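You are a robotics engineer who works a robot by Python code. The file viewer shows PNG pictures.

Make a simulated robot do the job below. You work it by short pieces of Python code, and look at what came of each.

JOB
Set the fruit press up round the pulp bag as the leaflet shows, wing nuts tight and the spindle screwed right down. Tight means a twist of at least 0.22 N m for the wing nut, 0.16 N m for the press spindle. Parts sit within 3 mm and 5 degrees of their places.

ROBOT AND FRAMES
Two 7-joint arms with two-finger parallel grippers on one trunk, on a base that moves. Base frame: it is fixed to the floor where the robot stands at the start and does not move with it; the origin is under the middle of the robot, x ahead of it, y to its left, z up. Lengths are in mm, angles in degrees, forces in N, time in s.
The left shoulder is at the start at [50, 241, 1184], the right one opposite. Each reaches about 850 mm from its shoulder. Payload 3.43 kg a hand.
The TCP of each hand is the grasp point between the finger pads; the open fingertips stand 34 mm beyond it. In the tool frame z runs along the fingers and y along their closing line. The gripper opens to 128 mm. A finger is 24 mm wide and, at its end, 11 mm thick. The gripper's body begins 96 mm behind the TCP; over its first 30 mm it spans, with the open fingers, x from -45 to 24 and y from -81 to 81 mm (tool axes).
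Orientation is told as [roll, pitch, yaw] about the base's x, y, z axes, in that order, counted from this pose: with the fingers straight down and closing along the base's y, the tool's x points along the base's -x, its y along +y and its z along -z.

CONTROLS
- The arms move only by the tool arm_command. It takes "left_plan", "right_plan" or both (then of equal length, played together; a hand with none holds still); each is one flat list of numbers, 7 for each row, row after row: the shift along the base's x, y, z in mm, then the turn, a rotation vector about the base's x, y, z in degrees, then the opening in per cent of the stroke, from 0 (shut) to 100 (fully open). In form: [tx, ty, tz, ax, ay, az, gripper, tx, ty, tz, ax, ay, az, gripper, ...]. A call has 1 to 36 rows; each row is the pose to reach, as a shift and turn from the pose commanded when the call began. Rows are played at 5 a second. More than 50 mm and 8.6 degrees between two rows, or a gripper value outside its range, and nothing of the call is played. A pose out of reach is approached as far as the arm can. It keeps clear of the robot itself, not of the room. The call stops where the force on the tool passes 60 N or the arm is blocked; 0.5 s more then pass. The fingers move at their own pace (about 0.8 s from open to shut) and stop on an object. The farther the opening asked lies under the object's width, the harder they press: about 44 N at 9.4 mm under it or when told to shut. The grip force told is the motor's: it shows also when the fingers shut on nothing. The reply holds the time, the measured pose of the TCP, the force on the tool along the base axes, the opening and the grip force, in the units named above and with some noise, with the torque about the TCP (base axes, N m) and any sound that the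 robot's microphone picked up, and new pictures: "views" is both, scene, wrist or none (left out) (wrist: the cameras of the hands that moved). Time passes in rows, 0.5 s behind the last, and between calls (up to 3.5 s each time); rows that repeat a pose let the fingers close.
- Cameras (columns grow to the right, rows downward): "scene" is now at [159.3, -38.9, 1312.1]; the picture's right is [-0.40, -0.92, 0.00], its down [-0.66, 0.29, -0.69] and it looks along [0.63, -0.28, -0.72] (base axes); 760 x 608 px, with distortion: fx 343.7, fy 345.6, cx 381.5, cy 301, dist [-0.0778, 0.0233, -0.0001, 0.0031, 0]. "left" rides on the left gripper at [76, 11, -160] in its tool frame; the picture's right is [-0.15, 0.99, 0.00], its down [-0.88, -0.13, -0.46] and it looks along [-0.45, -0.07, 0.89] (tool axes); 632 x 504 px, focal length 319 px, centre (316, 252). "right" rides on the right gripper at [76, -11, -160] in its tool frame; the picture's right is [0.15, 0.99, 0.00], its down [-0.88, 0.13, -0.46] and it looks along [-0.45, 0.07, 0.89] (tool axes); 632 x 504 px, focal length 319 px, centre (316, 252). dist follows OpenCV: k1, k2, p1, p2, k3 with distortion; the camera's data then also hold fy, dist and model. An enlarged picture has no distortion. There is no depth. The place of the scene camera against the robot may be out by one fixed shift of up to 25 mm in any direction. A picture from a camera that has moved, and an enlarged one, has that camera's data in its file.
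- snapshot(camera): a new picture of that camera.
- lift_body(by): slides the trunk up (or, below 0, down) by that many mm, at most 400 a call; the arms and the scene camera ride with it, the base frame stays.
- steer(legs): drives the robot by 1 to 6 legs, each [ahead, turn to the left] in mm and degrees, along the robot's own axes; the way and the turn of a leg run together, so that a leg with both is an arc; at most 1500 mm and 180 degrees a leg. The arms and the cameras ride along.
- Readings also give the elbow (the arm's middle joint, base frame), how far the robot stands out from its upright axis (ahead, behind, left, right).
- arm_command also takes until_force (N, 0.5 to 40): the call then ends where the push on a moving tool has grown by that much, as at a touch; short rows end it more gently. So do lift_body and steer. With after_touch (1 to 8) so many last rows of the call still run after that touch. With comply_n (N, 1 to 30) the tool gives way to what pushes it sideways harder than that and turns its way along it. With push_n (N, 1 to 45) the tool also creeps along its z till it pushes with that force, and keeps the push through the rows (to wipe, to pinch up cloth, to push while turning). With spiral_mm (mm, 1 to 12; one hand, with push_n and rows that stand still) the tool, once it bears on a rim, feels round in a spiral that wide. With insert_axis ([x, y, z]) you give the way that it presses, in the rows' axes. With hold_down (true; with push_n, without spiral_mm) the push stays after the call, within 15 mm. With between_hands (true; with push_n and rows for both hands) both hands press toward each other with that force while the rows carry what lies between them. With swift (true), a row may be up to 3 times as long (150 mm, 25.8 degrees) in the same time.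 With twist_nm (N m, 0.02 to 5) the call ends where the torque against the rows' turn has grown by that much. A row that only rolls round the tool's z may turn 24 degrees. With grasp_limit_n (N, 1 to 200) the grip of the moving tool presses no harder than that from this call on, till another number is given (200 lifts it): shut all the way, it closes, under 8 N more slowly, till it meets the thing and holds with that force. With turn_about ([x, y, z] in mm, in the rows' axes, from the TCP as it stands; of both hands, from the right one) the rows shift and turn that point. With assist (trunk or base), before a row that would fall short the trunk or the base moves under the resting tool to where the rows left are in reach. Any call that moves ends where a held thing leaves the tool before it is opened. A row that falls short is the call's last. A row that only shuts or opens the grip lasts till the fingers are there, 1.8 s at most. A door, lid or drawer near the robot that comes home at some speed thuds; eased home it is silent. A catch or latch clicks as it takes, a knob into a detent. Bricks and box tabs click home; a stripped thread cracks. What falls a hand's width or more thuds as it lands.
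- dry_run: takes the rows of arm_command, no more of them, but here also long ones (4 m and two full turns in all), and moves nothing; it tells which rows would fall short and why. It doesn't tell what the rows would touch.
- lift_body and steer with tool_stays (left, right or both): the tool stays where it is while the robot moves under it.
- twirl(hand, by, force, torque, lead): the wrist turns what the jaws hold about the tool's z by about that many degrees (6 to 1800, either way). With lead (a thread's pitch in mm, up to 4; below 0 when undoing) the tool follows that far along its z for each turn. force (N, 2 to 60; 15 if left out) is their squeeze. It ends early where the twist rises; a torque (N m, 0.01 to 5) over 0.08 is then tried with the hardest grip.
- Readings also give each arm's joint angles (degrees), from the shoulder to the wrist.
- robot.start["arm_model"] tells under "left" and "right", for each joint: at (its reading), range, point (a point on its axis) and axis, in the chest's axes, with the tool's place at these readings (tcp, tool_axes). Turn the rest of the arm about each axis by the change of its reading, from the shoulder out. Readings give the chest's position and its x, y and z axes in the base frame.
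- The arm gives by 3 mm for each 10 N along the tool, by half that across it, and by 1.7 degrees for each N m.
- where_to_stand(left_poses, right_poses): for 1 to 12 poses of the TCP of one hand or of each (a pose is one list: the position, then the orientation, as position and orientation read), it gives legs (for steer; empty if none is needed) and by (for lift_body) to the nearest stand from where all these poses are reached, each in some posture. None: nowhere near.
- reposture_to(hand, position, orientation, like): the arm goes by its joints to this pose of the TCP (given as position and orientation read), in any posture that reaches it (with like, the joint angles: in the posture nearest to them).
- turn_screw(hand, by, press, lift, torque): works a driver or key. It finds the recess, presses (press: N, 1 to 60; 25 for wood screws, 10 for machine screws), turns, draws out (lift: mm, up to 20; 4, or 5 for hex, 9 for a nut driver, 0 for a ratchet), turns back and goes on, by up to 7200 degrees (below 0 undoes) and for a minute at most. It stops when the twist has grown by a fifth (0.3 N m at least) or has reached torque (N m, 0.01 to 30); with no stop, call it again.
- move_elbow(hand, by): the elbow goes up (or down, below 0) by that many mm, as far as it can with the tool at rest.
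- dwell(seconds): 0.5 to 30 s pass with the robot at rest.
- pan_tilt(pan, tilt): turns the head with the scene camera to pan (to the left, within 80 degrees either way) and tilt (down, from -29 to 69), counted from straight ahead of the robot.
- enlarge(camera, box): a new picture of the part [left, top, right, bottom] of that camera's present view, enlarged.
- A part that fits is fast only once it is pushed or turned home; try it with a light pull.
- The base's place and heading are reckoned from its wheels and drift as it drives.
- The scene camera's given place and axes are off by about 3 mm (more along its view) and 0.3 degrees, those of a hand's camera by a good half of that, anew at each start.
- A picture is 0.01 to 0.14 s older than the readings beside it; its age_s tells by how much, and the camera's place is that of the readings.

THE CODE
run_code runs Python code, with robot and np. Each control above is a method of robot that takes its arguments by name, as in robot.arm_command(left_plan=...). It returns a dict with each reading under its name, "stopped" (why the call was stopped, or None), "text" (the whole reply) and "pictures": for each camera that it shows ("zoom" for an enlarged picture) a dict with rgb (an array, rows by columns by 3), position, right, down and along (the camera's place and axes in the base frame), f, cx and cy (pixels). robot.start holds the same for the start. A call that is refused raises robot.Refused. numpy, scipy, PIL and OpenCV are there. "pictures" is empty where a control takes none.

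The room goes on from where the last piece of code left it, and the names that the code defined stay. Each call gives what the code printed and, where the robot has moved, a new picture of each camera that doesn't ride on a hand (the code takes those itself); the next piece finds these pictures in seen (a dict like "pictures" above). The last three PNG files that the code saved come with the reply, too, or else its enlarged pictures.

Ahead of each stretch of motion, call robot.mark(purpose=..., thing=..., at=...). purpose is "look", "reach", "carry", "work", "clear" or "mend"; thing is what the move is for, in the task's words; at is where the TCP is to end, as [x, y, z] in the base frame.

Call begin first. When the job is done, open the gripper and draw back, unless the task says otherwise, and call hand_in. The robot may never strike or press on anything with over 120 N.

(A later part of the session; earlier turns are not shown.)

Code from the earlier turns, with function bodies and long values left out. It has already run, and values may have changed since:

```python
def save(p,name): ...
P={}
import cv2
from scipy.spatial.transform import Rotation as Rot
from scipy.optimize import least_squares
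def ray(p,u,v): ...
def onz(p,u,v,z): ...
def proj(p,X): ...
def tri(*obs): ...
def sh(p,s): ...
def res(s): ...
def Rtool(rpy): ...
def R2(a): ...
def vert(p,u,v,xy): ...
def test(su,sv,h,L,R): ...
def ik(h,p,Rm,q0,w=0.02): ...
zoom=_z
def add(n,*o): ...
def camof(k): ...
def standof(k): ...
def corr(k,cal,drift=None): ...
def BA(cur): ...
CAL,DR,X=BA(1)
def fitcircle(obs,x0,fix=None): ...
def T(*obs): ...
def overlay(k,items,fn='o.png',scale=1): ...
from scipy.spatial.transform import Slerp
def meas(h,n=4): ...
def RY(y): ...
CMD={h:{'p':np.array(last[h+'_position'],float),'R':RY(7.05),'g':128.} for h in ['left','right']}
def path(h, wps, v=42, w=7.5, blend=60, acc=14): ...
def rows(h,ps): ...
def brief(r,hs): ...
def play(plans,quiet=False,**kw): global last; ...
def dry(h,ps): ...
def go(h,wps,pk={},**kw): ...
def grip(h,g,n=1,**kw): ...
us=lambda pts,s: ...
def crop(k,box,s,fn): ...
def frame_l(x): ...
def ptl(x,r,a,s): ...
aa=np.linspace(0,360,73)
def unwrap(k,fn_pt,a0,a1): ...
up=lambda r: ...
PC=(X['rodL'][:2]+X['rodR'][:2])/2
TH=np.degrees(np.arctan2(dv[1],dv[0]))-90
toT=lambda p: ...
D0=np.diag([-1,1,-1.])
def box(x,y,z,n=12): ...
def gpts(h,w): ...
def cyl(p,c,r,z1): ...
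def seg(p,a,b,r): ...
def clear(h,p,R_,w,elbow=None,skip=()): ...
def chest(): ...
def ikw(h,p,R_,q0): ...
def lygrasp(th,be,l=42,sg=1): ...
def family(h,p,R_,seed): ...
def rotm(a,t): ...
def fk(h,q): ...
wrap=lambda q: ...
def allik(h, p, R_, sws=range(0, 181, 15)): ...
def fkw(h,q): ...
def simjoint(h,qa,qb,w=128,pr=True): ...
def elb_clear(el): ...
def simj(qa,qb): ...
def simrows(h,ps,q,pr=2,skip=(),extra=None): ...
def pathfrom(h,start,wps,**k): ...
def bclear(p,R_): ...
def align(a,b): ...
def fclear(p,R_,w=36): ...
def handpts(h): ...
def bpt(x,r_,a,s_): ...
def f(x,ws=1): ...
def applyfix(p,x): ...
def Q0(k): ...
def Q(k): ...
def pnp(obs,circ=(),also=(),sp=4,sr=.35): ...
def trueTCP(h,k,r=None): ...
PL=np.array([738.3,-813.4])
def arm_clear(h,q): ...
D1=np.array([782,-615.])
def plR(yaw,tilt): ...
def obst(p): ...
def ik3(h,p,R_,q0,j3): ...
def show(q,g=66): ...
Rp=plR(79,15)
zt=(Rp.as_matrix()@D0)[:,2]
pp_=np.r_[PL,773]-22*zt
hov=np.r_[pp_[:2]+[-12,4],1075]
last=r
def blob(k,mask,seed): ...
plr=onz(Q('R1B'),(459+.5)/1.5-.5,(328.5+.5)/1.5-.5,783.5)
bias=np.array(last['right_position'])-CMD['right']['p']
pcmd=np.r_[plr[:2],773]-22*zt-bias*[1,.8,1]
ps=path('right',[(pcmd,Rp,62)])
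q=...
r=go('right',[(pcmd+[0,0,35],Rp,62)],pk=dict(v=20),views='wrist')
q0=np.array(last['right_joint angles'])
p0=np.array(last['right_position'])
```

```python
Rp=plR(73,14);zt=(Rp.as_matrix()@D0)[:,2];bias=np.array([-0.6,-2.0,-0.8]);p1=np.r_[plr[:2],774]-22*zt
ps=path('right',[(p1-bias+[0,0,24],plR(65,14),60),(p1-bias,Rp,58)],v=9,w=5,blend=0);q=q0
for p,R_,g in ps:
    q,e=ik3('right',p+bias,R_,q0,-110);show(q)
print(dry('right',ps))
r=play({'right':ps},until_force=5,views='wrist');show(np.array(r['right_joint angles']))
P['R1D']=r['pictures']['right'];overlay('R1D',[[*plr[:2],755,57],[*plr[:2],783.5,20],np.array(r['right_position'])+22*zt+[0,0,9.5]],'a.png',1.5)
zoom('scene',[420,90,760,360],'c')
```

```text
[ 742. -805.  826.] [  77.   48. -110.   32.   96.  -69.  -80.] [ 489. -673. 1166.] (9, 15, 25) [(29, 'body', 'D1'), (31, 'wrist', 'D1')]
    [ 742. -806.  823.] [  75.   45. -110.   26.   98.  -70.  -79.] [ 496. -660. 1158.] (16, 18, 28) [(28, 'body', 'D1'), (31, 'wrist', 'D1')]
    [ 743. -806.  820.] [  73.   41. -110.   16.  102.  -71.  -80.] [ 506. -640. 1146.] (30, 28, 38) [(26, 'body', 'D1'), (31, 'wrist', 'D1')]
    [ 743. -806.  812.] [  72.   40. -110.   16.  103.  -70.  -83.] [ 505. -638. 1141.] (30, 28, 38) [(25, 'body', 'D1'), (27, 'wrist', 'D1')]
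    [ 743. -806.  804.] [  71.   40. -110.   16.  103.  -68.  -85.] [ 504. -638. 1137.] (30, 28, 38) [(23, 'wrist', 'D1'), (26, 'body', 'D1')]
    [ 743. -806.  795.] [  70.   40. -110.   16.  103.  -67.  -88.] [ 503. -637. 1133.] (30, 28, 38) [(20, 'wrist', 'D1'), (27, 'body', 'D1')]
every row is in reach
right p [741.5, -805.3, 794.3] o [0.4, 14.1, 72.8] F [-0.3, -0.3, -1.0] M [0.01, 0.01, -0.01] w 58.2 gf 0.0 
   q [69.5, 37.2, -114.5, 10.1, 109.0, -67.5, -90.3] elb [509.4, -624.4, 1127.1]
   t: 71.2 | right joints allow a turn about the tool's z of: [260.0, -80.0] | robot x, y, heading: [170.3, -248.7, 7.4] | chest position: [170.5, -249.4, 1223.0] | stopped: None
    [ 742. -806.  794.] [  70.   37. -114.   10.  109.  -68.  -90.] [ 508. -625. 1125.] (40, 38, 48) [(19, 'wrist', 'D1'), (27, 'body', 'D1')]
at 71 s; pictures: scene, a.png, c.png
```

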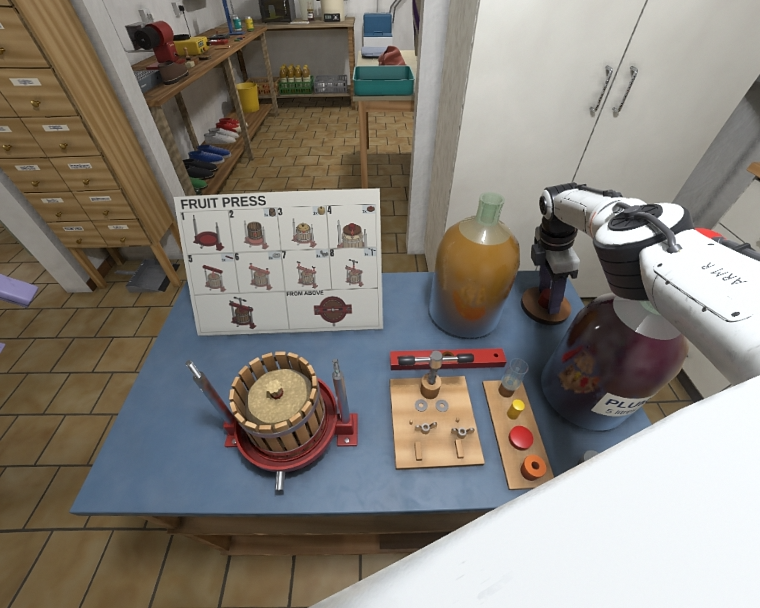

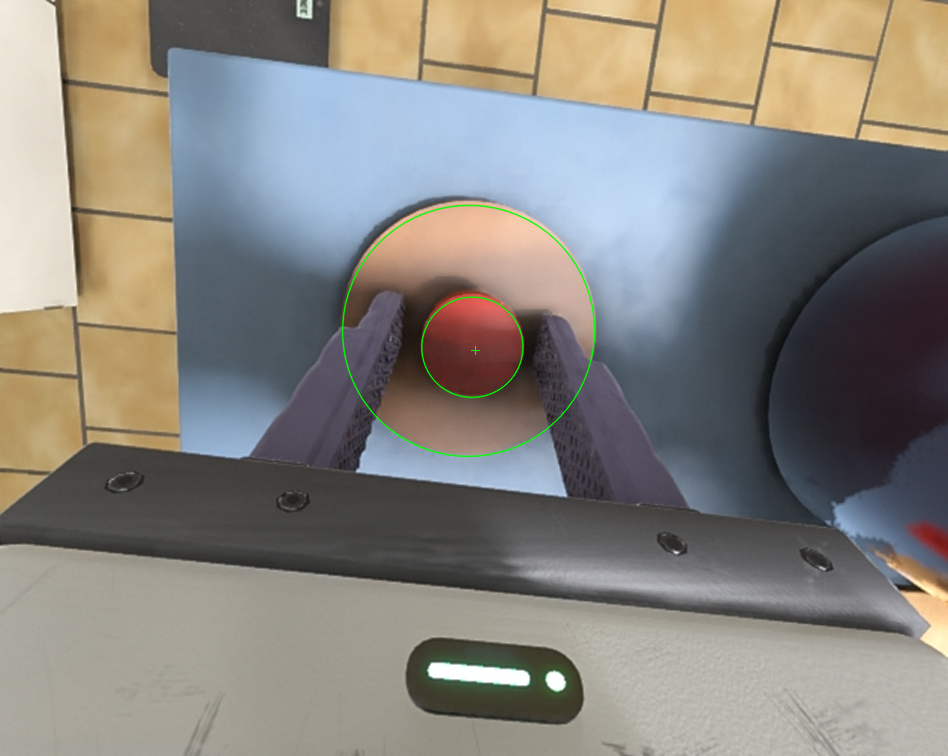

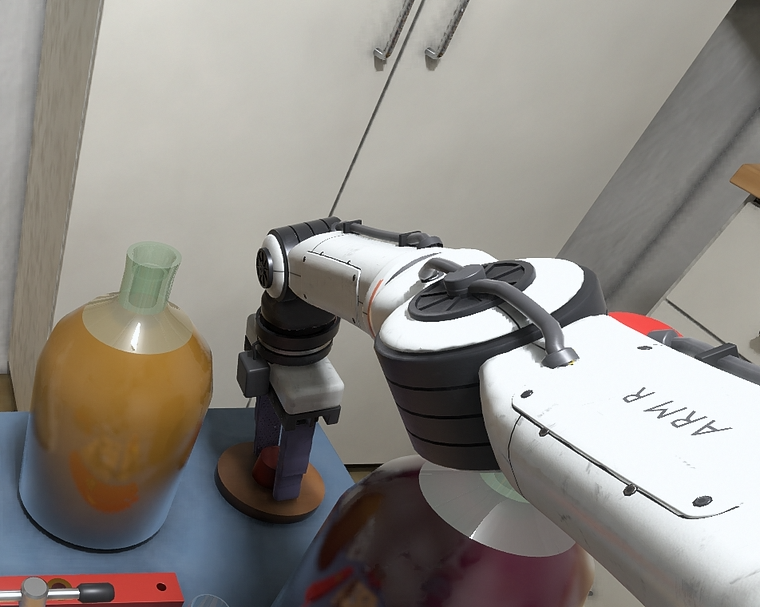

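```python
r=grip('right',0,2,grasp_limit_n=35,views='wrist');show(np.array(r['right_joint angles']))
zoom('scene',[180,335,360,465],'S1E');zoom('left',[195,62,305,180],'L1E')
c=CMD['right'];PF=np.array([606.4,-192.9])
Rq=plR(60,14);zq=(Rq.as_matrix()@D0)[:,2];pq=np.r_[PF,868.5+33]-22*zq
wps=[(c['p']+[0,0,25],plR(66,14),0),(c['p']+[0,0,60],plR(59,14),0),(c['p']+[0,0,140],plR(55,14),0),([735,-800,1110],plR(55,14),0),([640,-665,1110],Rq,0),([*pq[:2],1075],Rq,0),(pq+[0,0,45],Rq,0)]
ps=path('right',wps,v=38,acc=9,blend=[0,0,0,60,80,50]);q=np.array(r['right_joint angles'])
ring_=np.stack([57*np.cos(np.radians(aa)),57*np.sin(np.radians(aa)),0*aa],1)
for i,(p,R_,g) in enumerate(ps):
    q,e=ik3('right',p+bias,R_,q,-106)
    if i<7 or i%3==0: print(p.round(),q.round(),round(e),arm_clear('right',q),clear('right',p,R_,40,skip=['table'])[:1],min((round(v.min()),k) for k,v in obst(p+ring_-[0,5,54]).items()))
print(dry('right',ps),len(ps))
```

```text
right p [742.6, -806.5, 794.7] o [0.4, 14.1, 72.9] F [0.4, 0.2, -0.1] M [-0.01, -0.02, -0.03] w 38.7 gf 34.4 
   q [69.5, 37.2, -114.4, 9.9, 109.0, -67.5, -90.4] elb [509.4, -624.4, 1127.1]
   t: 72.6 | right joints allow a turn about the tool's z of: [260.0, -80.0] | robot x, y, heading: [170.3, -248.7, 7.4] | chest position: [170.4, -249.5, 1223.0] | stopped: None
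    [ 742. -807.  794.] [  70.   37. -114.   10.  109.  -68.  -90.] [ 508. -625. 1125.] (40, 38, 48) [(20, 'wrist', 'D1'), (28, 'body', 'D1')]
[ 743. -804.  800.] [  70.   41. -106.   17.   99.  -68.  -86.] 0 (27, 25, 35) [(20, 'wrist', 'D1')] (5, 'table')
[ 743. -804.  811.] [  72.   41. -106.   18.   98.  -70.  -83.] 0 (25, 24, 34) [(24, 'body', 'D1')] (16, 'table')
[ 743. -804.  830.] [  74.   43. -106.   20.   97.  -73.  -78.] 0 (24, 23, 33) [(26, 'body', 'D1')] (35, 'table')
[ 743. -804.  862.] [  78.   45. -106.   24.   95.  -77.  -71.] 0 (27, 26, 36) [(28, 'body', 'D1')] (56, 'D1')
[ 743. -804.  898.] [  84.   48. -106.   29.   93.  -81.  -67.] 0 (36, 34, 44) [(41, 'body', 'D1')] (56, 'D1')
[ 743. -804.  935.] [  88.   50. -106.   32.   91.  -86.  -65.] 0 (53, 47, 57) [(60, 'body', 'D1')] (56, 'D1')
[ 742. -803.  972.] [  93.   52. -106.   36.   89.  -90.  -64.] 0 (71, 61, 71) [(84, 'fing', 'D1')] (56, 'D1')
[ 733. -796. 1081.] [ 106.   53. -106.   39.   86. -102.  -65.] 0 (125, 106, 116) [(130, 'fing', 'D1')] (86, 'D1')
[ 676. -715. 1110.] [ 116.   65. -106.   76.   89. -110.  -44.] 0 (139, 124, 134) [(101, 'fing', 'D2')] (72, 'D1')
[ 638. -613. 1106.] [ 118.   64. -106.   96.   97. -111.  -23.] 0 (146, 129, 139) [(98, 'fing', 'D1')] (66, 'D1')
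[ 630. -504. 1098.] [ 116.   51. -106.  100.  105. -106.   -6.] 0 (162, 142, 152) [(125, 'fing', 'D1')] (92, 'D1')
[ 622. -394. 1090.] [ 115.   35. -106.   97.  111. -100.    6.] 0 (201, 181, 190) [(121, 'fing', 'rodR')] (90, 'rodR')
[ 615. -285. 1082.] [ 113.   16. -106.   86.  116.  -97.   13.] 0 (264, 244, 244) [(85, 'fing', 'rodR')] (67, 'rodR')
[ 609. -191. 1044.] [ 108.   -0. -106.   72.  116.  -95.   15.] 0 (317, 297, 280) [(89, 'fing', 'rodR')] (43, 'rodR')
[ 609. -188.  974.] [  98.   -1. -106.   72.  107.  -91.   17.] 0 (295, 275, 266) [(70, 'fing', 'rodL')] (35, 'rodL')
every row is in reach 32
at 73 s; pictures: scene, S1E.png, L1E.png
```

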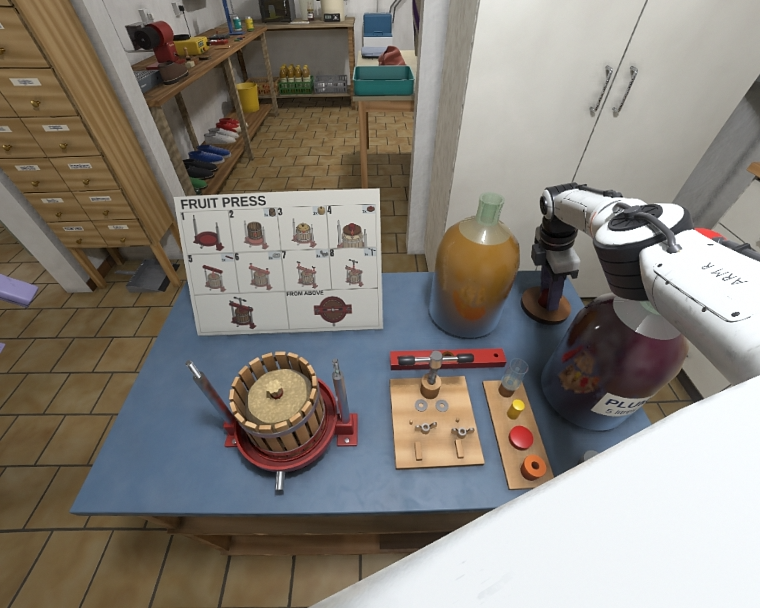

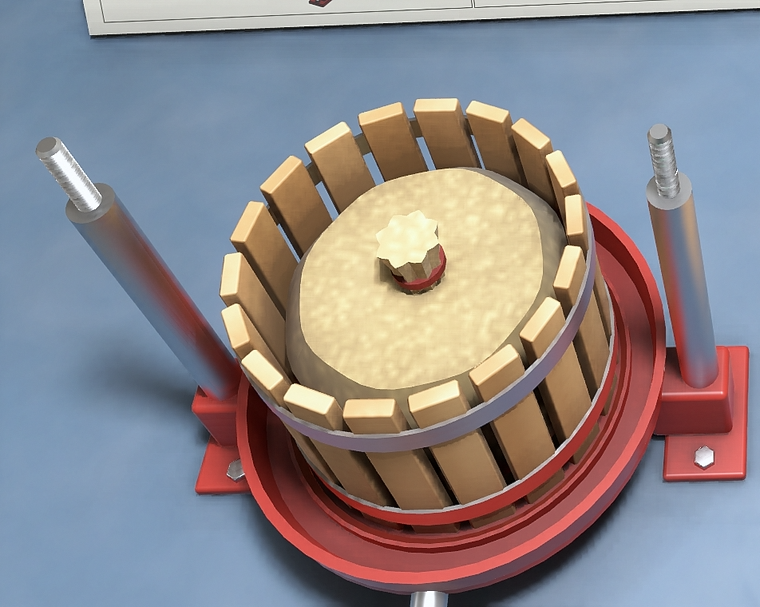

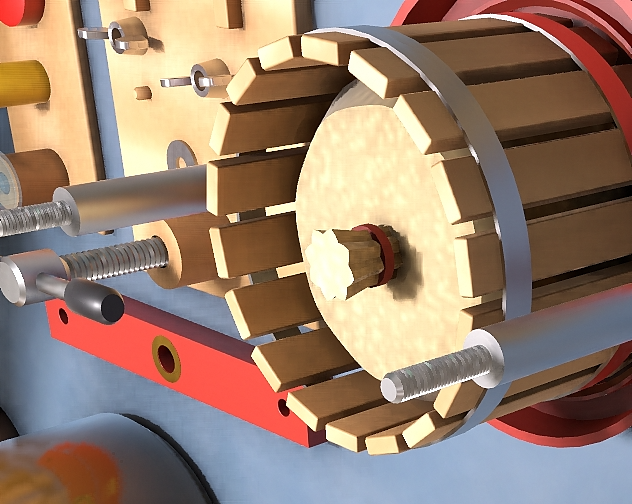

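```python
pnp([('L1E',n,u,v) for n,u,v in [('rodL',389,390),('shL',484,360),('bM',166.5,359),('bR',63,316),('shR',66,212),('nA',198,79),('nB',115,36)]])
pnp([('S1E',n,u,v) for n,u,v in [('rodL',47.5,145.5),('rodR',659,132),('screwR',705,456),('shL',90,204),('shR',669.5,191)]],sp=1,sr=.1)
kk,e=T(('L1E',327.5,264),('S1E',407,238));print('knot',kk,e,kk[:2]-PC,np.linalg.norm(kk[:2]-PC))
robot.mark(purpose='carry',thing='press plate',at=[float(x) for x in pq])
if np.linalg.norm(kk[:2]-PC)<2.5:
    r=play({'right':ps},views='wrist');P['R1F']=r['pictures']['right'];overlay('R1F',[],'a.png',1.5);zoom('scene',[180,300,360,480],'S1F')
```

```text
pnp [-1.51 -2.15 -2.6   0.06  0.03 -0.07] res [-0.1 -0.7 -0.   0.6  1.   0.2 -0.6 -0.6  0.2 -0.1  0.3  0.3 -0.6  0.2]
pnp [ 0.33  0.05 -0.23  0.02  0.02 -0.  ] res [ 0.4  1.2  0.4  0.2 -0.3  0.8  0.  -1.1 -0.7 -1.1]
knot [ 607.9 -194.   895.2] [0.3, 0.3] [ 1.5  -1.38] 2.0368953576560815
right p [608.3, -188.4, 969.4] o [0.4, 14.2, 59.9] F [0.5, -0.4, -1.8] M [0.0, 0.01, -0.01] w 38.7 gf 34.5 
   q [101.5, -2.2, -112.1, 71.4, 112.8, -86.6, 15.1] elb [549.4, -415.0, 1276.9]
   t: 79.3 | right joints allow a turn about the tool's z of: [170.0, -190.0] | robot x, y, heading: [170.3, -248.7, 7.4] | chest position: [170.6, -249.4, 1223.8] | stopped: None
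at 79 s; pictures: scene, a.png, S1F.png
```

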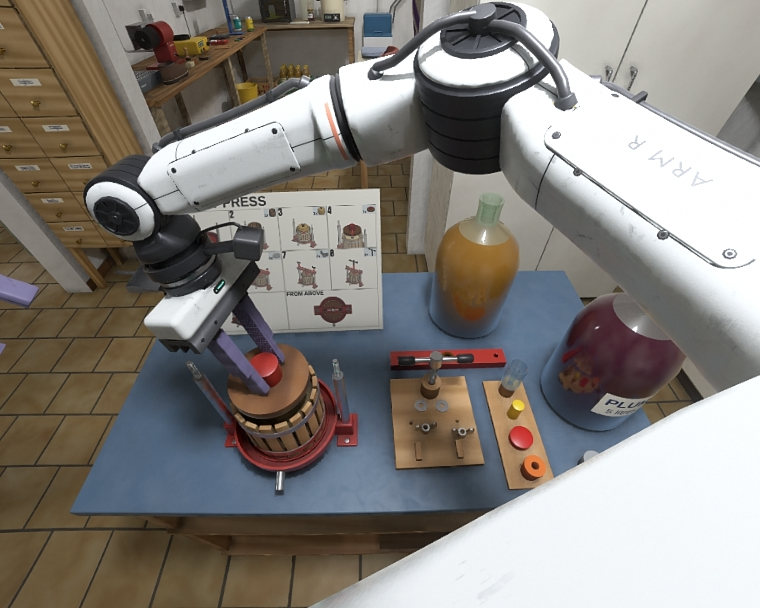

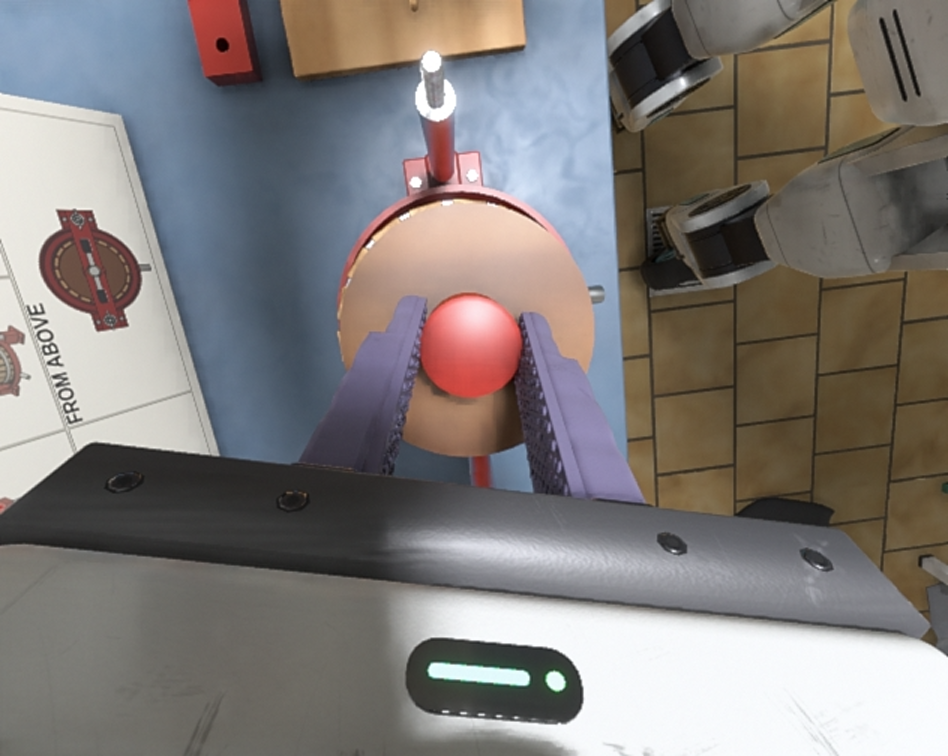

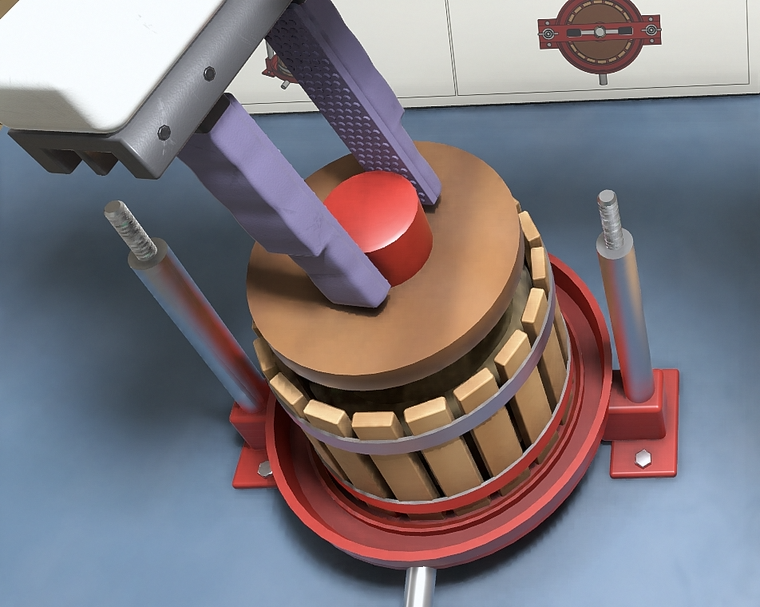

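```python
zoom('right',[120,15,450,315],'R1G');zoom('left',[160,62,320,190],'L1G')
def edges(k,pts3,w=6,thr=6,closed=False):
    p=Q(k);uv=proj(p,pts3);t=np.gradient(uv,axis=0);n=np.stack([t[:,1],-t[:,0]],1);n/=np.linalg.norm(n,axis=1)[:,None]
    im=cv2.GaussianBlur(p['rgb'].astype(np.float32),(0,0),.8);ss=np.arange(-w,w+.01,.25)
    g=(uv[:,None]+ss[None,:,None]*n[:,None]).astype(np.float32);pr=cv2.remap(im,g[...,0],g[...,1],cv2.INTER_CUBIC)
    gr=np.linalg.norm(pr[:,4:]-pr[:,:-4],axis=2);j=gr.argmax(1);H,W=im.shape[:2]
    ok=(gr.max(1)>thr)&(j>0)&(j<gr.shape[1]-1)&(uv[:,0]>w)&(uv[:,1]>w)&(uv[:,0]<W-w)&(uv[:,1]<H-w)
    return (uv+ss[j+2][:,None]*n)[ok],n[ok],np.nonzero(ok)[0]
def arc(c,r_,a0=0,a1=360,n=90):
    a=np.radians(np.linspace(a0,a1,n));return np.stack([c[0]+r_*np.cos(a),c[1]+r_*np.sin(a),c[2]+0*a],1)
def modelfit(model,x0,ws=(8,4,2.5),prior=None,thr=6):
    # model(x) -> list of (picture key, 3D polyline)
    x=np.array(x0,float);Qs={k:Q(k) for k,_ in model(x)}
    for w in ws:
        E=[edges(k,pp,w,thr) for k,pp in model(x)]
        def f(x):
            o=np.concatenate([((proj(Qs[k],pp)[ix]-e)*n).sum(1) for (k,pp),(e,n,ix) in zip(model(x),E)])
            return o if prior is None else np.r_[o,np.repeat(prior(x)/10,100)]
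        r=least_squares(f,x,loss='cauchy',f_scale=max(.6,w/5),diff_step=None,x_scale=1.);x=r.x
    return x,int((np.abs(r.fun[:sum(len(e[0]) for e in E)])<1).sum()),sum(len(e[0]) for e in E)
```

```text
at 79 s; pictures: R1G.png, L1G.png
```

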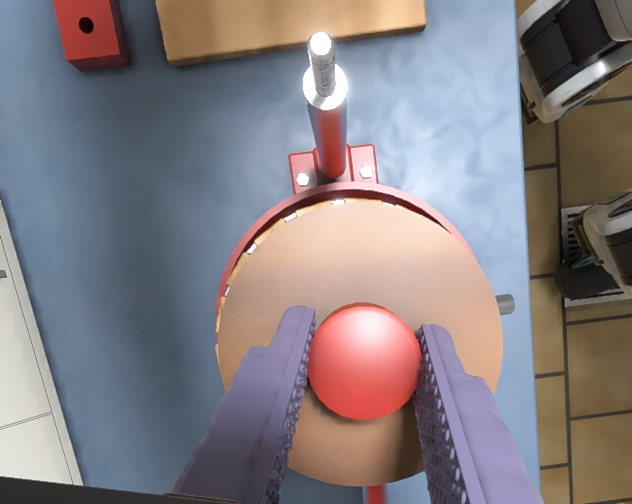

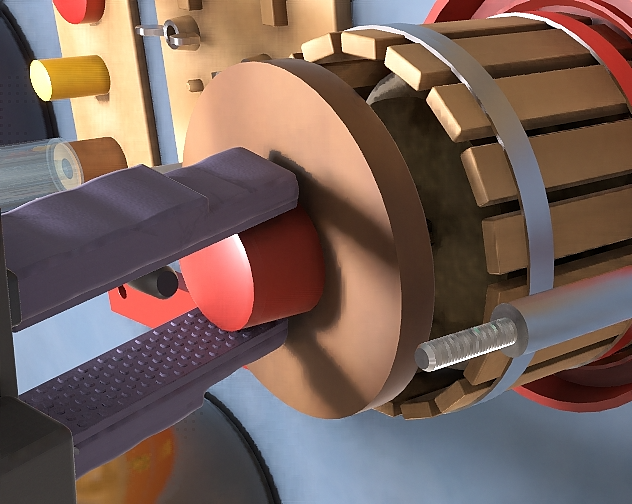

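```python
pnp([('L1G',n,u,v) for n,u,v in [('rodL',422.5,359),('shL',509.5,331),('bR',122,292),('nB',172,34.5)]])
pnp([('S1F',n,u,v) for n,u,v in [('rodL',114,208),('rodR',608,197),('screwR',643,458),('shL',148,254),('shR',615,244)]],sp=1,sr=.1)
pnp([('R1G',n,u,v) for n,u,v in [('rodR',321,44),('shR',325,86),('bL',86,25),('screwR',366,171.5)]])
def platem(ks):
    def m(x):
        Rt=Rot.from_rotvec(np.radians([x[4],x[5],0]));o=[]
        for k in ks:
            az=np.degrees(np.arctan2(*(Q(k)['position']-x[:3])[[1,0]]));az=round(az/10)*10
            o+=[(k,x[:3]+Rt.apply(arc([0,0,0],x[3],n=120))),(k,x[:3]+Rt.apply(arc([0,0,28.5],20,n=40)))]
            if k[0]!='R': o+=[(k,x[:3]+Rt.apply(arc([0,0,-14],x[3],az-70,az+70,40)))]
        return o
    return m
x0=fitcircle([('S1F',[(247,285),(415,141),(521,225),(360,377)]),('L1G',[(262,60),(402,310),(335,419),(183,160)]),('R1G',[(218,345),(503,345),(360,486)])],[606,-193,928,57]);print(x0)
for ks in (['S1F','L1G'],['S1F','R1G'],['S1F','L1G','R1G']):
    xp,a_,b_=modelfit(platem(ks),np.r_[x0[0],0,0],ws=(5,3));print(ks,xp,a_,b_)
for k,fn in zip(['S1F','L1G','R1G'],'abc'): overlay(k,[pp for kk_,pp in platem([k])(xp)]+[[606.5,-193,894.1,58.3],[606.5,-193,894.1,64.3]],fn+'.png',1.4)
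```

```text
pnp [-0.65 -1.16 -1.38  0.05  0.26 -0.05] res [-0.2 -1.   0.3  1.1  0.6 -0.5 -0.8  0.4]
pnp [ 0.32  0.36  0.1  -0.02  0.02  0.01] res [ 0.2  0.3 -0.7 -0.   0.5  0.6  0.  -0.3 -0.2 -0.6]
pnp [-0.17 -1.07 -0.26  0.09  0.24  0.12] res [-0.5  0.3  0.4 -0.4 -0.   0.1  0.2 -0. ]
(array([ 604.4, -194.4,  929.3,   57.4]), 0.47)
['S1F', 'L1G'] [ 604.58 -193.91  930.23   57.16    0.17    0.11] 275 323
['S1F', 'R1G'] [ 605.03 -193.94  929.54   57.29   -0.06    0.09] 233 291
['S1F', 'L1G', 'R1G'] [ 604.65 -194.03  930.14   57.15    0.12    0.16] 334 437
at 79 s; pictures: a.png, b.png, c.png
```

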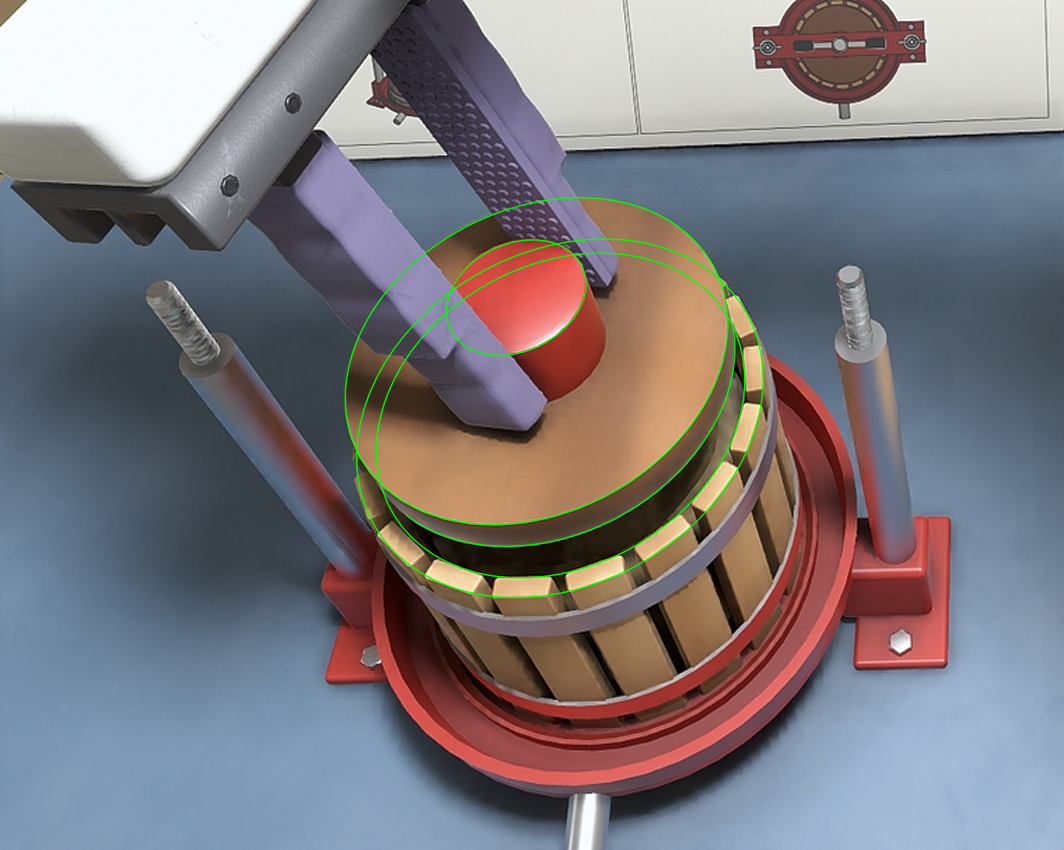

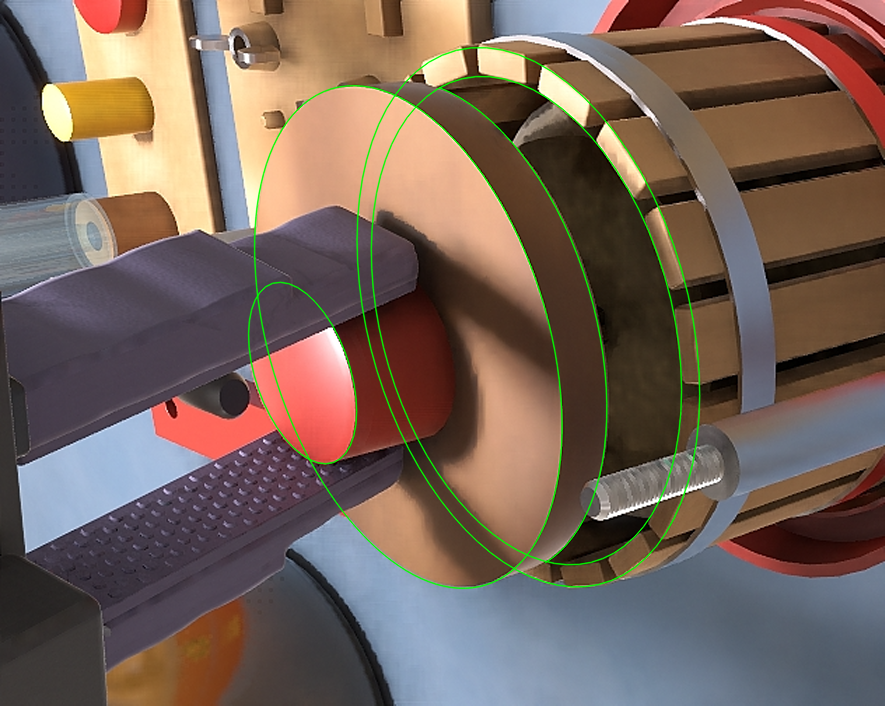

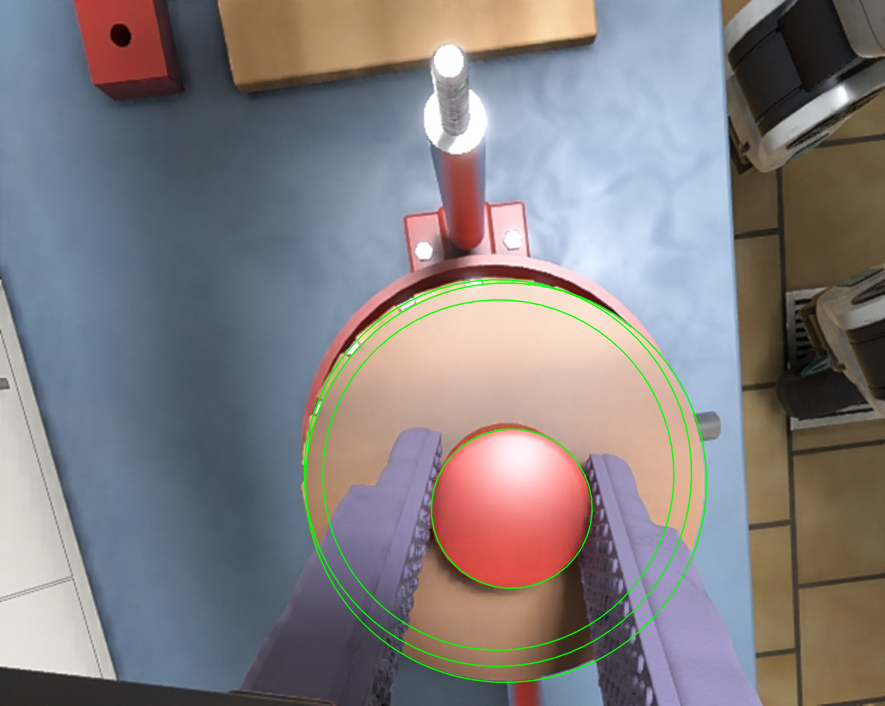

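```python
def track(k0,k1,obs,win=25):
    g0,g1=[cv2.GaussianBlur(cv2.cvtColor(P[k]['rgb'],cv2.COLOR_RGB2GRAY),(0,0),1.0).astype(np.float32) for k in (k0,k1)];out=[]
    for n,u,v in obs:
        t=cv2.getRectSubPix(g0,(win,win),(u,v));S_=cv2.getRectSubPix(g1,(win+40,win+40),(u,v));m=cv2.matchTemplate(S_,t,cv2.TM_CCOEFF_NORMED)
        j,i=np.unravel_index(m.argmax(),m.shape)
        if m.max()<.85 or min(i,j)==0 or max(i,j)==40: continue
        sub=lambda a,b,c:(a-c)/(2*(a-2*b+c))
        out.append((k1,n,u+i-20+sub(*m[j,i-1:i+2]),v+j-20+sub(*m[j-1:j+2,i])))
    return out
oL=[('rodL',422.5,359),('shL',509.5,331),('bR',122,292),('nB',172,34.5)];oS=[('rodL',114,208),('rodR',608,197),('screwR',643,458),('shL',148,254),('shR',615,244)]
def measplate(x0):
    zoom('left',[160,62,320,190],'L1H');zoom('scene',[180,300,360,480],'S1H')
    pnp(track('L1G','L1H',oL));pnp(track('S1F','S1H',oS),sp=1,sr=.1)
    x,a_,b_=modelfit(platem(['S1H','L1H']),x0,ws=(12,6,3));print('plate',x,a_,b_);return x
p_prev=np.array(last['right_position']);c=CMD['right']
r=go('right',[(c['p']+[1.95,.9,-17.5],Rq,0)],pk=dict(v=6))
xp2=measplate(xp+np.r_[np.array(r['right_position'])-p_prev,0,0,0])
```

```text
right p [611.0, -189.3, 949.9] o [0.4, 14.2, 59.9] F [-0.7, 0.2, -1.8] M [-0.01, 0.0, -0.02] w 38.7 gf 35.0 
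   q [99.9, -3.0, -113.9, 70.1, 112.5, -84.7, 14.3] elb [546.8, -412.2, 1269.4]
   t: 80.5 | right joints allow a turn about the tool's z of: [170.0, -190.0] | robot x, y, heading: [170.3, -248.7, 7.4] | chest position: [170.5, -249.4, 1223.7] | stopped: None
pnp [-1.29  0.61 -0.4   0.    0.08 -0.09] res [ 0. -0. -0. -0.]
pnp [ 0.38  0.33 -0.04 -0.02  0.02  0.01] res [ 0.4  0.6 -0.6 -0.1  0.4  0.6 -0.  -0.5 -0.3 -0.6]
plate [ 607.46 -193.48  910.98   57.22    0.01    0.06] 254 320
at 81 s; pictures: scene, L1H.png, S1H.png
```

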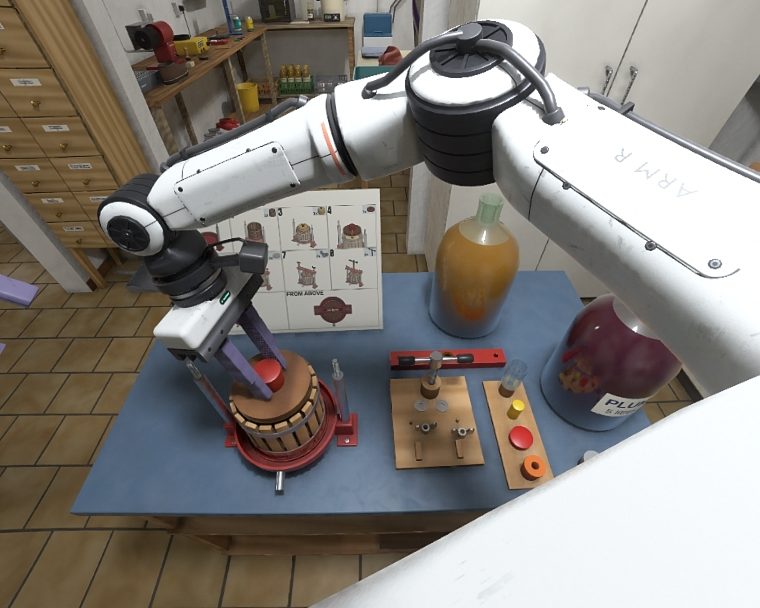

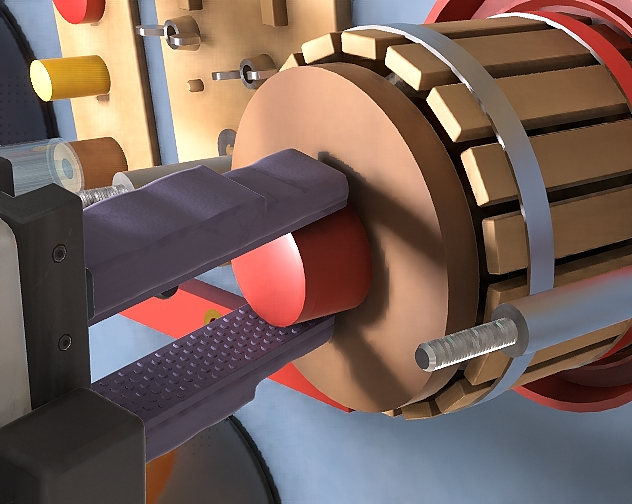

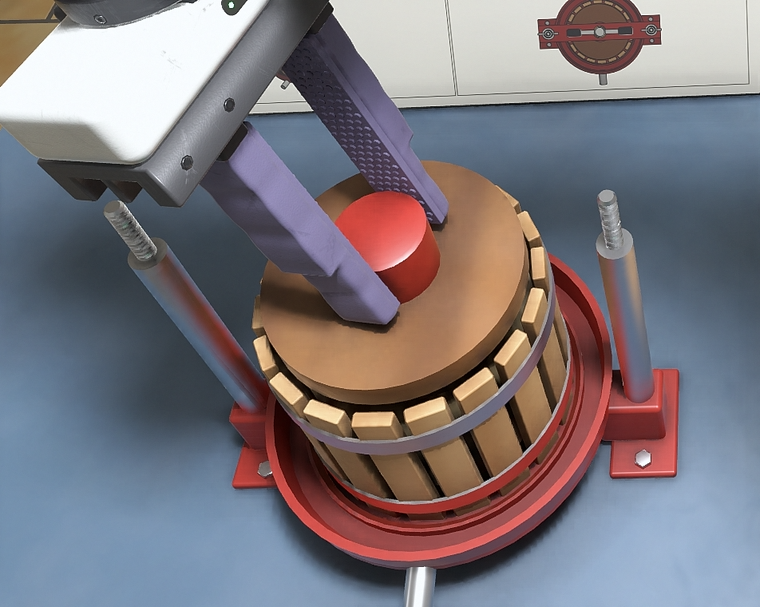

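```python
p_prev=np.array(last['right_position']);c=CMD['right']
r=go('right',[(c['p']+[-.7,.3,-1.5],Rq,0),(c['p']+[-.7,.3,-33],Rq,0)],pk=dict(v=3,blend=0),until_force=4)
xp3=measplate(xp2+np.r_[np.array(r['right_position'])-p_prev,0,0,0])
```

```text
right p [610.0, -189.0, 925.7] o [0.4, 14.2, 59.9] F [-0.2, 0.0, -0.9] M [0.02, -0.01, 0.0] w 38.7 gf 33.9 
   q [97.1, -3.5, -114.8, 69.3, 110.4, -83.0, 14.4] elb [548.0, -407.7, 1255.1]
   t: 83.3 | right joints allow a turn about the tool's z of: [170.0, -180.0] | robot x, y, heading: [170.3, -248.7, 7.4] | chest position: [170.4, -249.5, 1223.7] | stopped in row 11 (right hand): the force on the tool changed by as much as was asked; the commanded pose now lies on the row's line, as far along as the tool got | stopped: stopped in row 11 (right hand): the force on the tool changed by as much as was asked; the commanded pose now lies on the row's line, as far along as the tool got
pnp [-1.87  0.7  -1.46 -0.07 -0.06 -0.14] res [ 0.1 -0.8  0.   0.8 -0.1 -0. ]
pnp [ 0.09  0.39  0.28 -0.01  0.02  0.02] res [-0.6  0.   0.6  0.4 -0.1 -0.4]
plate [ 606.82 -193.45  886.74   57.11    0.01   -0.04] 188 243
at 83 s; pictures: scene, L1H.png, S1H.png
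```

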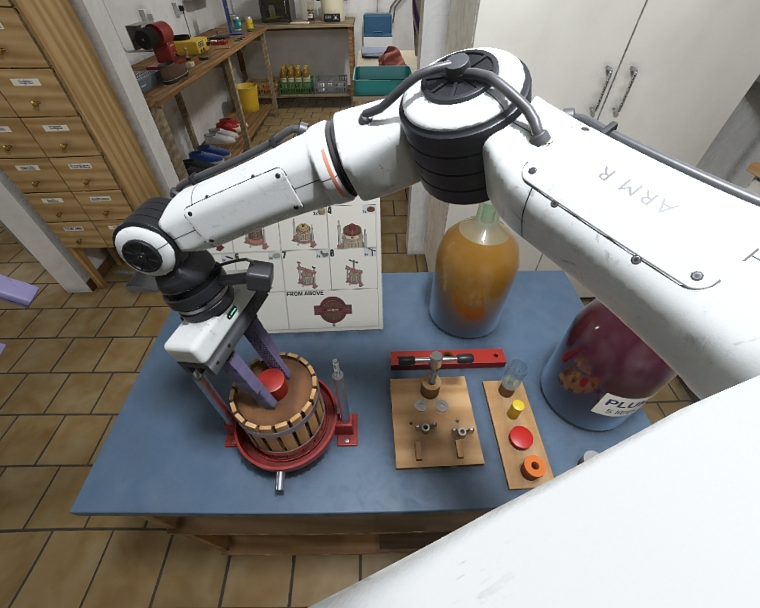

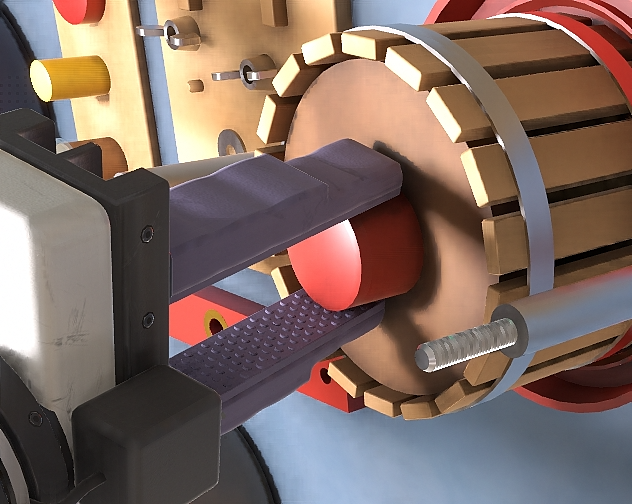

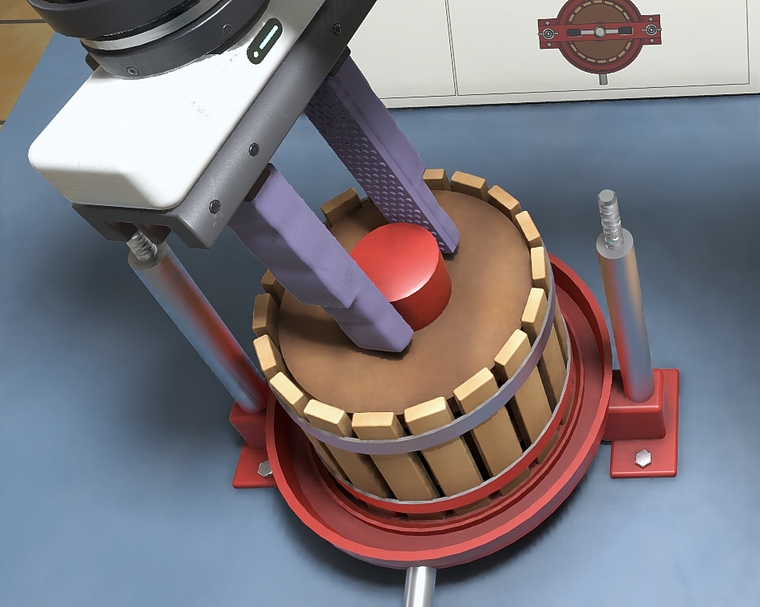

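```python
vv=np.r_[R2(TH)@[0,1],0];uu=np.r_[R2(TH)@[1,0],0]
bc=(X['bL']+X['bR'])/2
tg={'beam':(bc+35*vv+[0,0,23.5],75),'wA':([582,-431,786],75),'wB':([570,-468,786],75),'nA':([536,-421,788],85),'nB':([510,-479,788],75)}
for n,(p,y) in tg.items():
    s_=''
    for j3 in [-125,-112,-100]:
        q,e=ik3('right',np.array(p,float),RY(y),np.array([110,30,-130,100,100,-65,-20.]),j3);s_+=f' {fkw("right",q)[2].round()} {arm_clear("right",q)}'
    print(n,s_,clear('right',np.array(p,float),RY(y),40,skip=['table']))
zoom('scene',[380,180,600,400],'S1I')
its=[[*D1,z,83] for z in (800,880,920)]
overlay('S1I',its,'a.png',1.3);overlay('R1A',its,'b.png',1.5)
Rm=CMD['right']['R'].as_matrix()@D0;tp=np.array(last['right_position'])+[-2.5,-.5,0]
zoom('scene',[140,260,300,420],'S1J')
rect=lambda x0,x1,y,z:tp+np.array([[x0,-y,z],[x1,-y,z],[x1,y,z],[x0,y,z],[x0,-y,z]])@Rm.T
overlay('S1J',[rect(-17,17,81,-96),rect(-24,24,78,-125)],'c.png',1.3)
```

```text
beam  [ 505. -658. 1200.] (59, 47, 57) [ 492. -671. 1173.] (40, 20, 30) [ 480. -677. 1148.] (24, 4, 14) [(3, 'body', 'D1'), (8, 'body', 'spindle'), (14, 'cam', 'D1')]
wA  [ 502. -662. 1197.] (62, 42, 52) [ 485. -677. 1165.] (33, 13, 23) [ 470. -685. 1138.] (19, -1, 9) [(-4, 'fing', 'spindle'), (12, 'body', 'spindle'), (49, 'wrist', 'spindle')]
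wB  [ 476. -694. 1197.] (46, 32, 42) [ 459. -706. 1169.] (28, 12, 22) [ 445. -712. 1146.] (23, 5, 15) [(-5, 'fing', 'spindle'), (12, 'body', 'spindle'), (49, 'wrist', 'spindle')]
nA  [ 497. -668. 1190.] (54, 34, 44) [ 477. -684. 1158.] (26, 6, 16) [ 460. -692. 1131.] (18, -2, 8) [(14, 'body', 'spindle'), (23, 'fing', 'spindle'), (69, 'cam', 'spindle')]
nB  [ 445. -722. 1189.] (41, 31, 41) [ 428. -731. 1166.] (36, 25, 35) [ 413. -736. 1147.] (40, 28, 38) [(14, 'body', 'spindle'), (36, 'fing', 'spindle'), (61, 'body', 'lock')]
at 83 s; pictures: b.png, S1J.png, c.png
```

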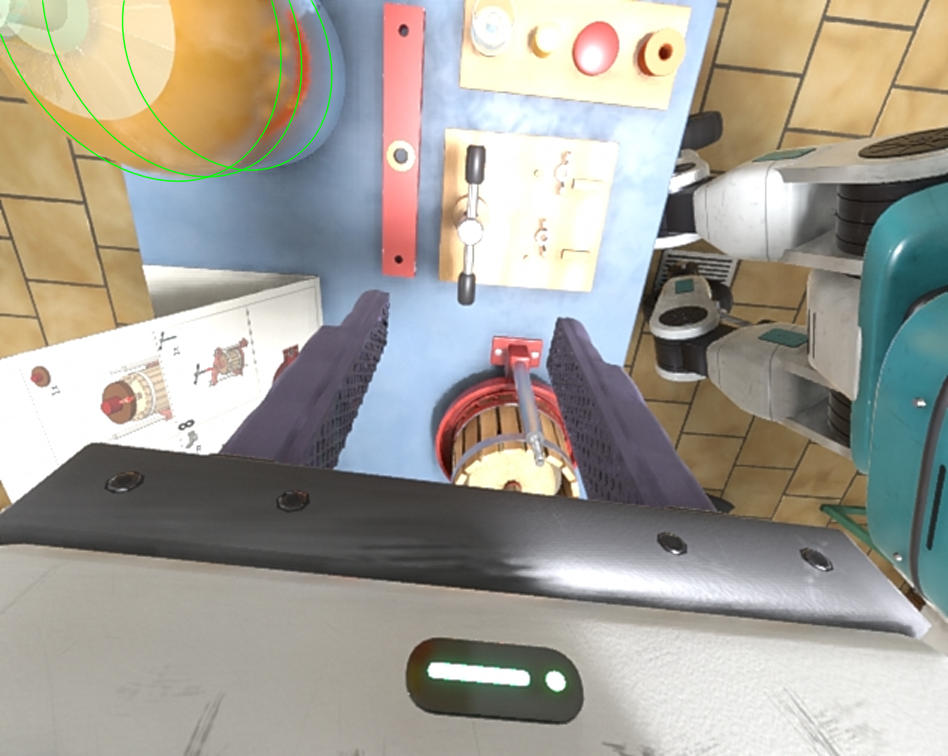

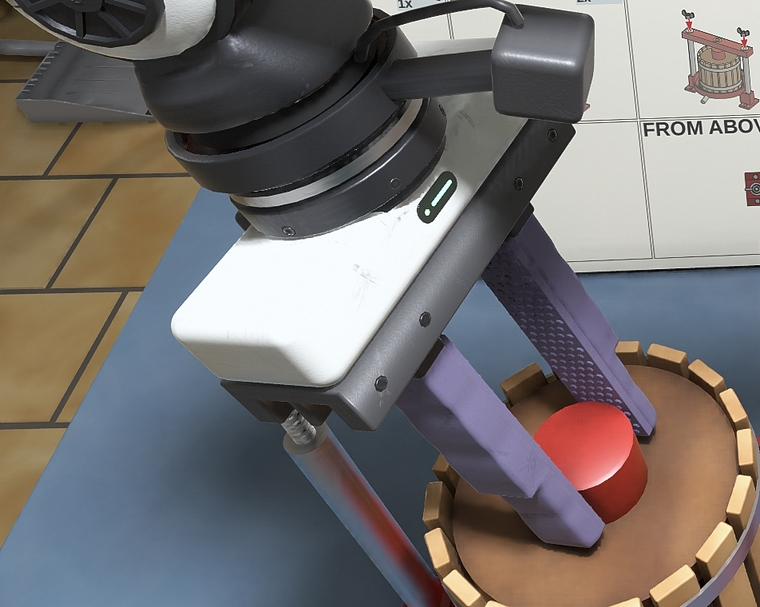

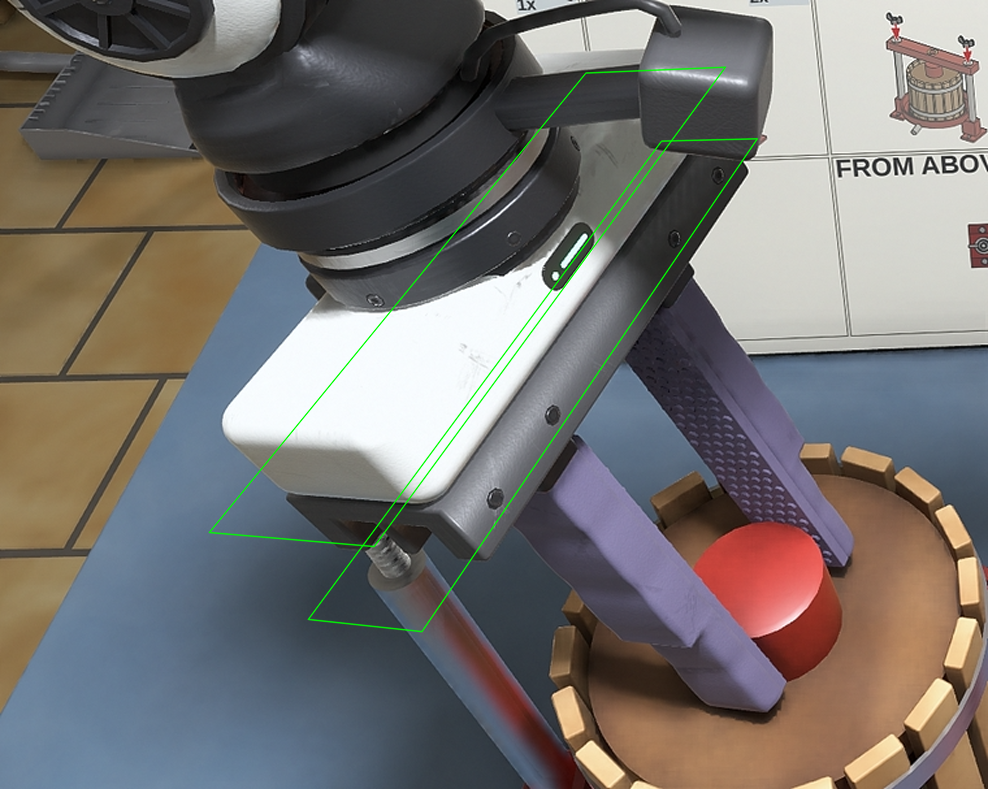

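```python
qj=Q('S1J')
rr=least_squares(lambda x:np.r_[proj(qj,tp+Rm@[x[0],x[1],x[2]])-[373,428],proj(qj,tp+Rm@[x[0],-x[1],x[2]])-[574,132],proj(qj,tp+Rm@[-x[0],x[1],x[2]])-[260,420]],[20,63,-96]);print('rail',rr.x,rr.fun)
keep=last;q=np.array(keep['left_joint angles']);pl_,Rl_,_=fkw('left',q)
for dl in [-4,-8,-12,-16]:
    last={'chest position':[170,-248.6,1223.5],'chest axes':RY(7.05+dl).as_matrix().T};q,e,el=ikw('left',pl_,Rl_,q);print(q.round(1),e)
last=keep
robot.mark(purpose='clear',thing='press plate',at=[655,-320,1050])
r=grip('right',56,1,quiet=True);c=CMD['right']
r=go('right',[(c['p']+[0,0,125],plR(64,10),56),([665,-320,1050],91,50)],pk=dict(blend=45))
zoom('scene',[180,300,360,480],'S1K');pnp(track('S1F','S1K',oS),sp=1,sr=.1);zoom('left',[160,62,320,190],'L1K');pnp(track('L1G','L1K',oL))
xpl,a_,b_=modelfit(lambda x:[it for it in platem(['S1K','L1K'])(x) if len(it[1])!=40 or it[1][0,2]>x[2]],xp3,ws=(5,3));print(xpl,a_,b_)
```

```text
rail [ 22.96  62.87 -97.74] [-0.21  1.83 -3.33  4.01 -3.24 -0.17]
[  99.4   62.   -95.2   75.8  -47.1   86.1 -169. ] 0.0016681624293532179
[ 100.3   69.3  -95.3   80.1  -48.    86.1 -167.7] 0.0014377185923827441
[ 101.1   76.5  -95.1   83.9  -49.    86.6 -166.6] 0.001266494459172951
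[ 101.9   83.7  -94.7   87.2  -50.    87.5 -165.7] 0.0011256832617683574
right p [666.1, -321.7, 1048.3] o [-0.2, 0.2, 90.9] F [0.1, 0.2, 0.3] M [0.02, 0.01, 0.0] w 49.8 gf 0.1 
   q [109.3, 29.9, -105.9, 92.7, 106.2, -83.6, -24.2] elb [529.9, -587.2, 1311.5]
   t: 86.6 | right joints allow a turn about the tool's z of: [210.0, -150.0] | robot x, y, heading: [170.3, -248.7, 7.4] | chest position: [170.4, -249.4, 1223.7] | stopped: None
pnp [ 0.09  0.17  0.34 -0.01  0.02  0.01] res [ 0.4  0.5 -0.4 -0.6]
pnp [-1.17  0.22 -0.16  0.03  0.07 -0.11] res [ 0. -0.]
[ 607.03 -193.64  886.91   57.07    0.24    0.09] 228 261
at 87 s; pictures: scene, S1K.png, L1K.png
```

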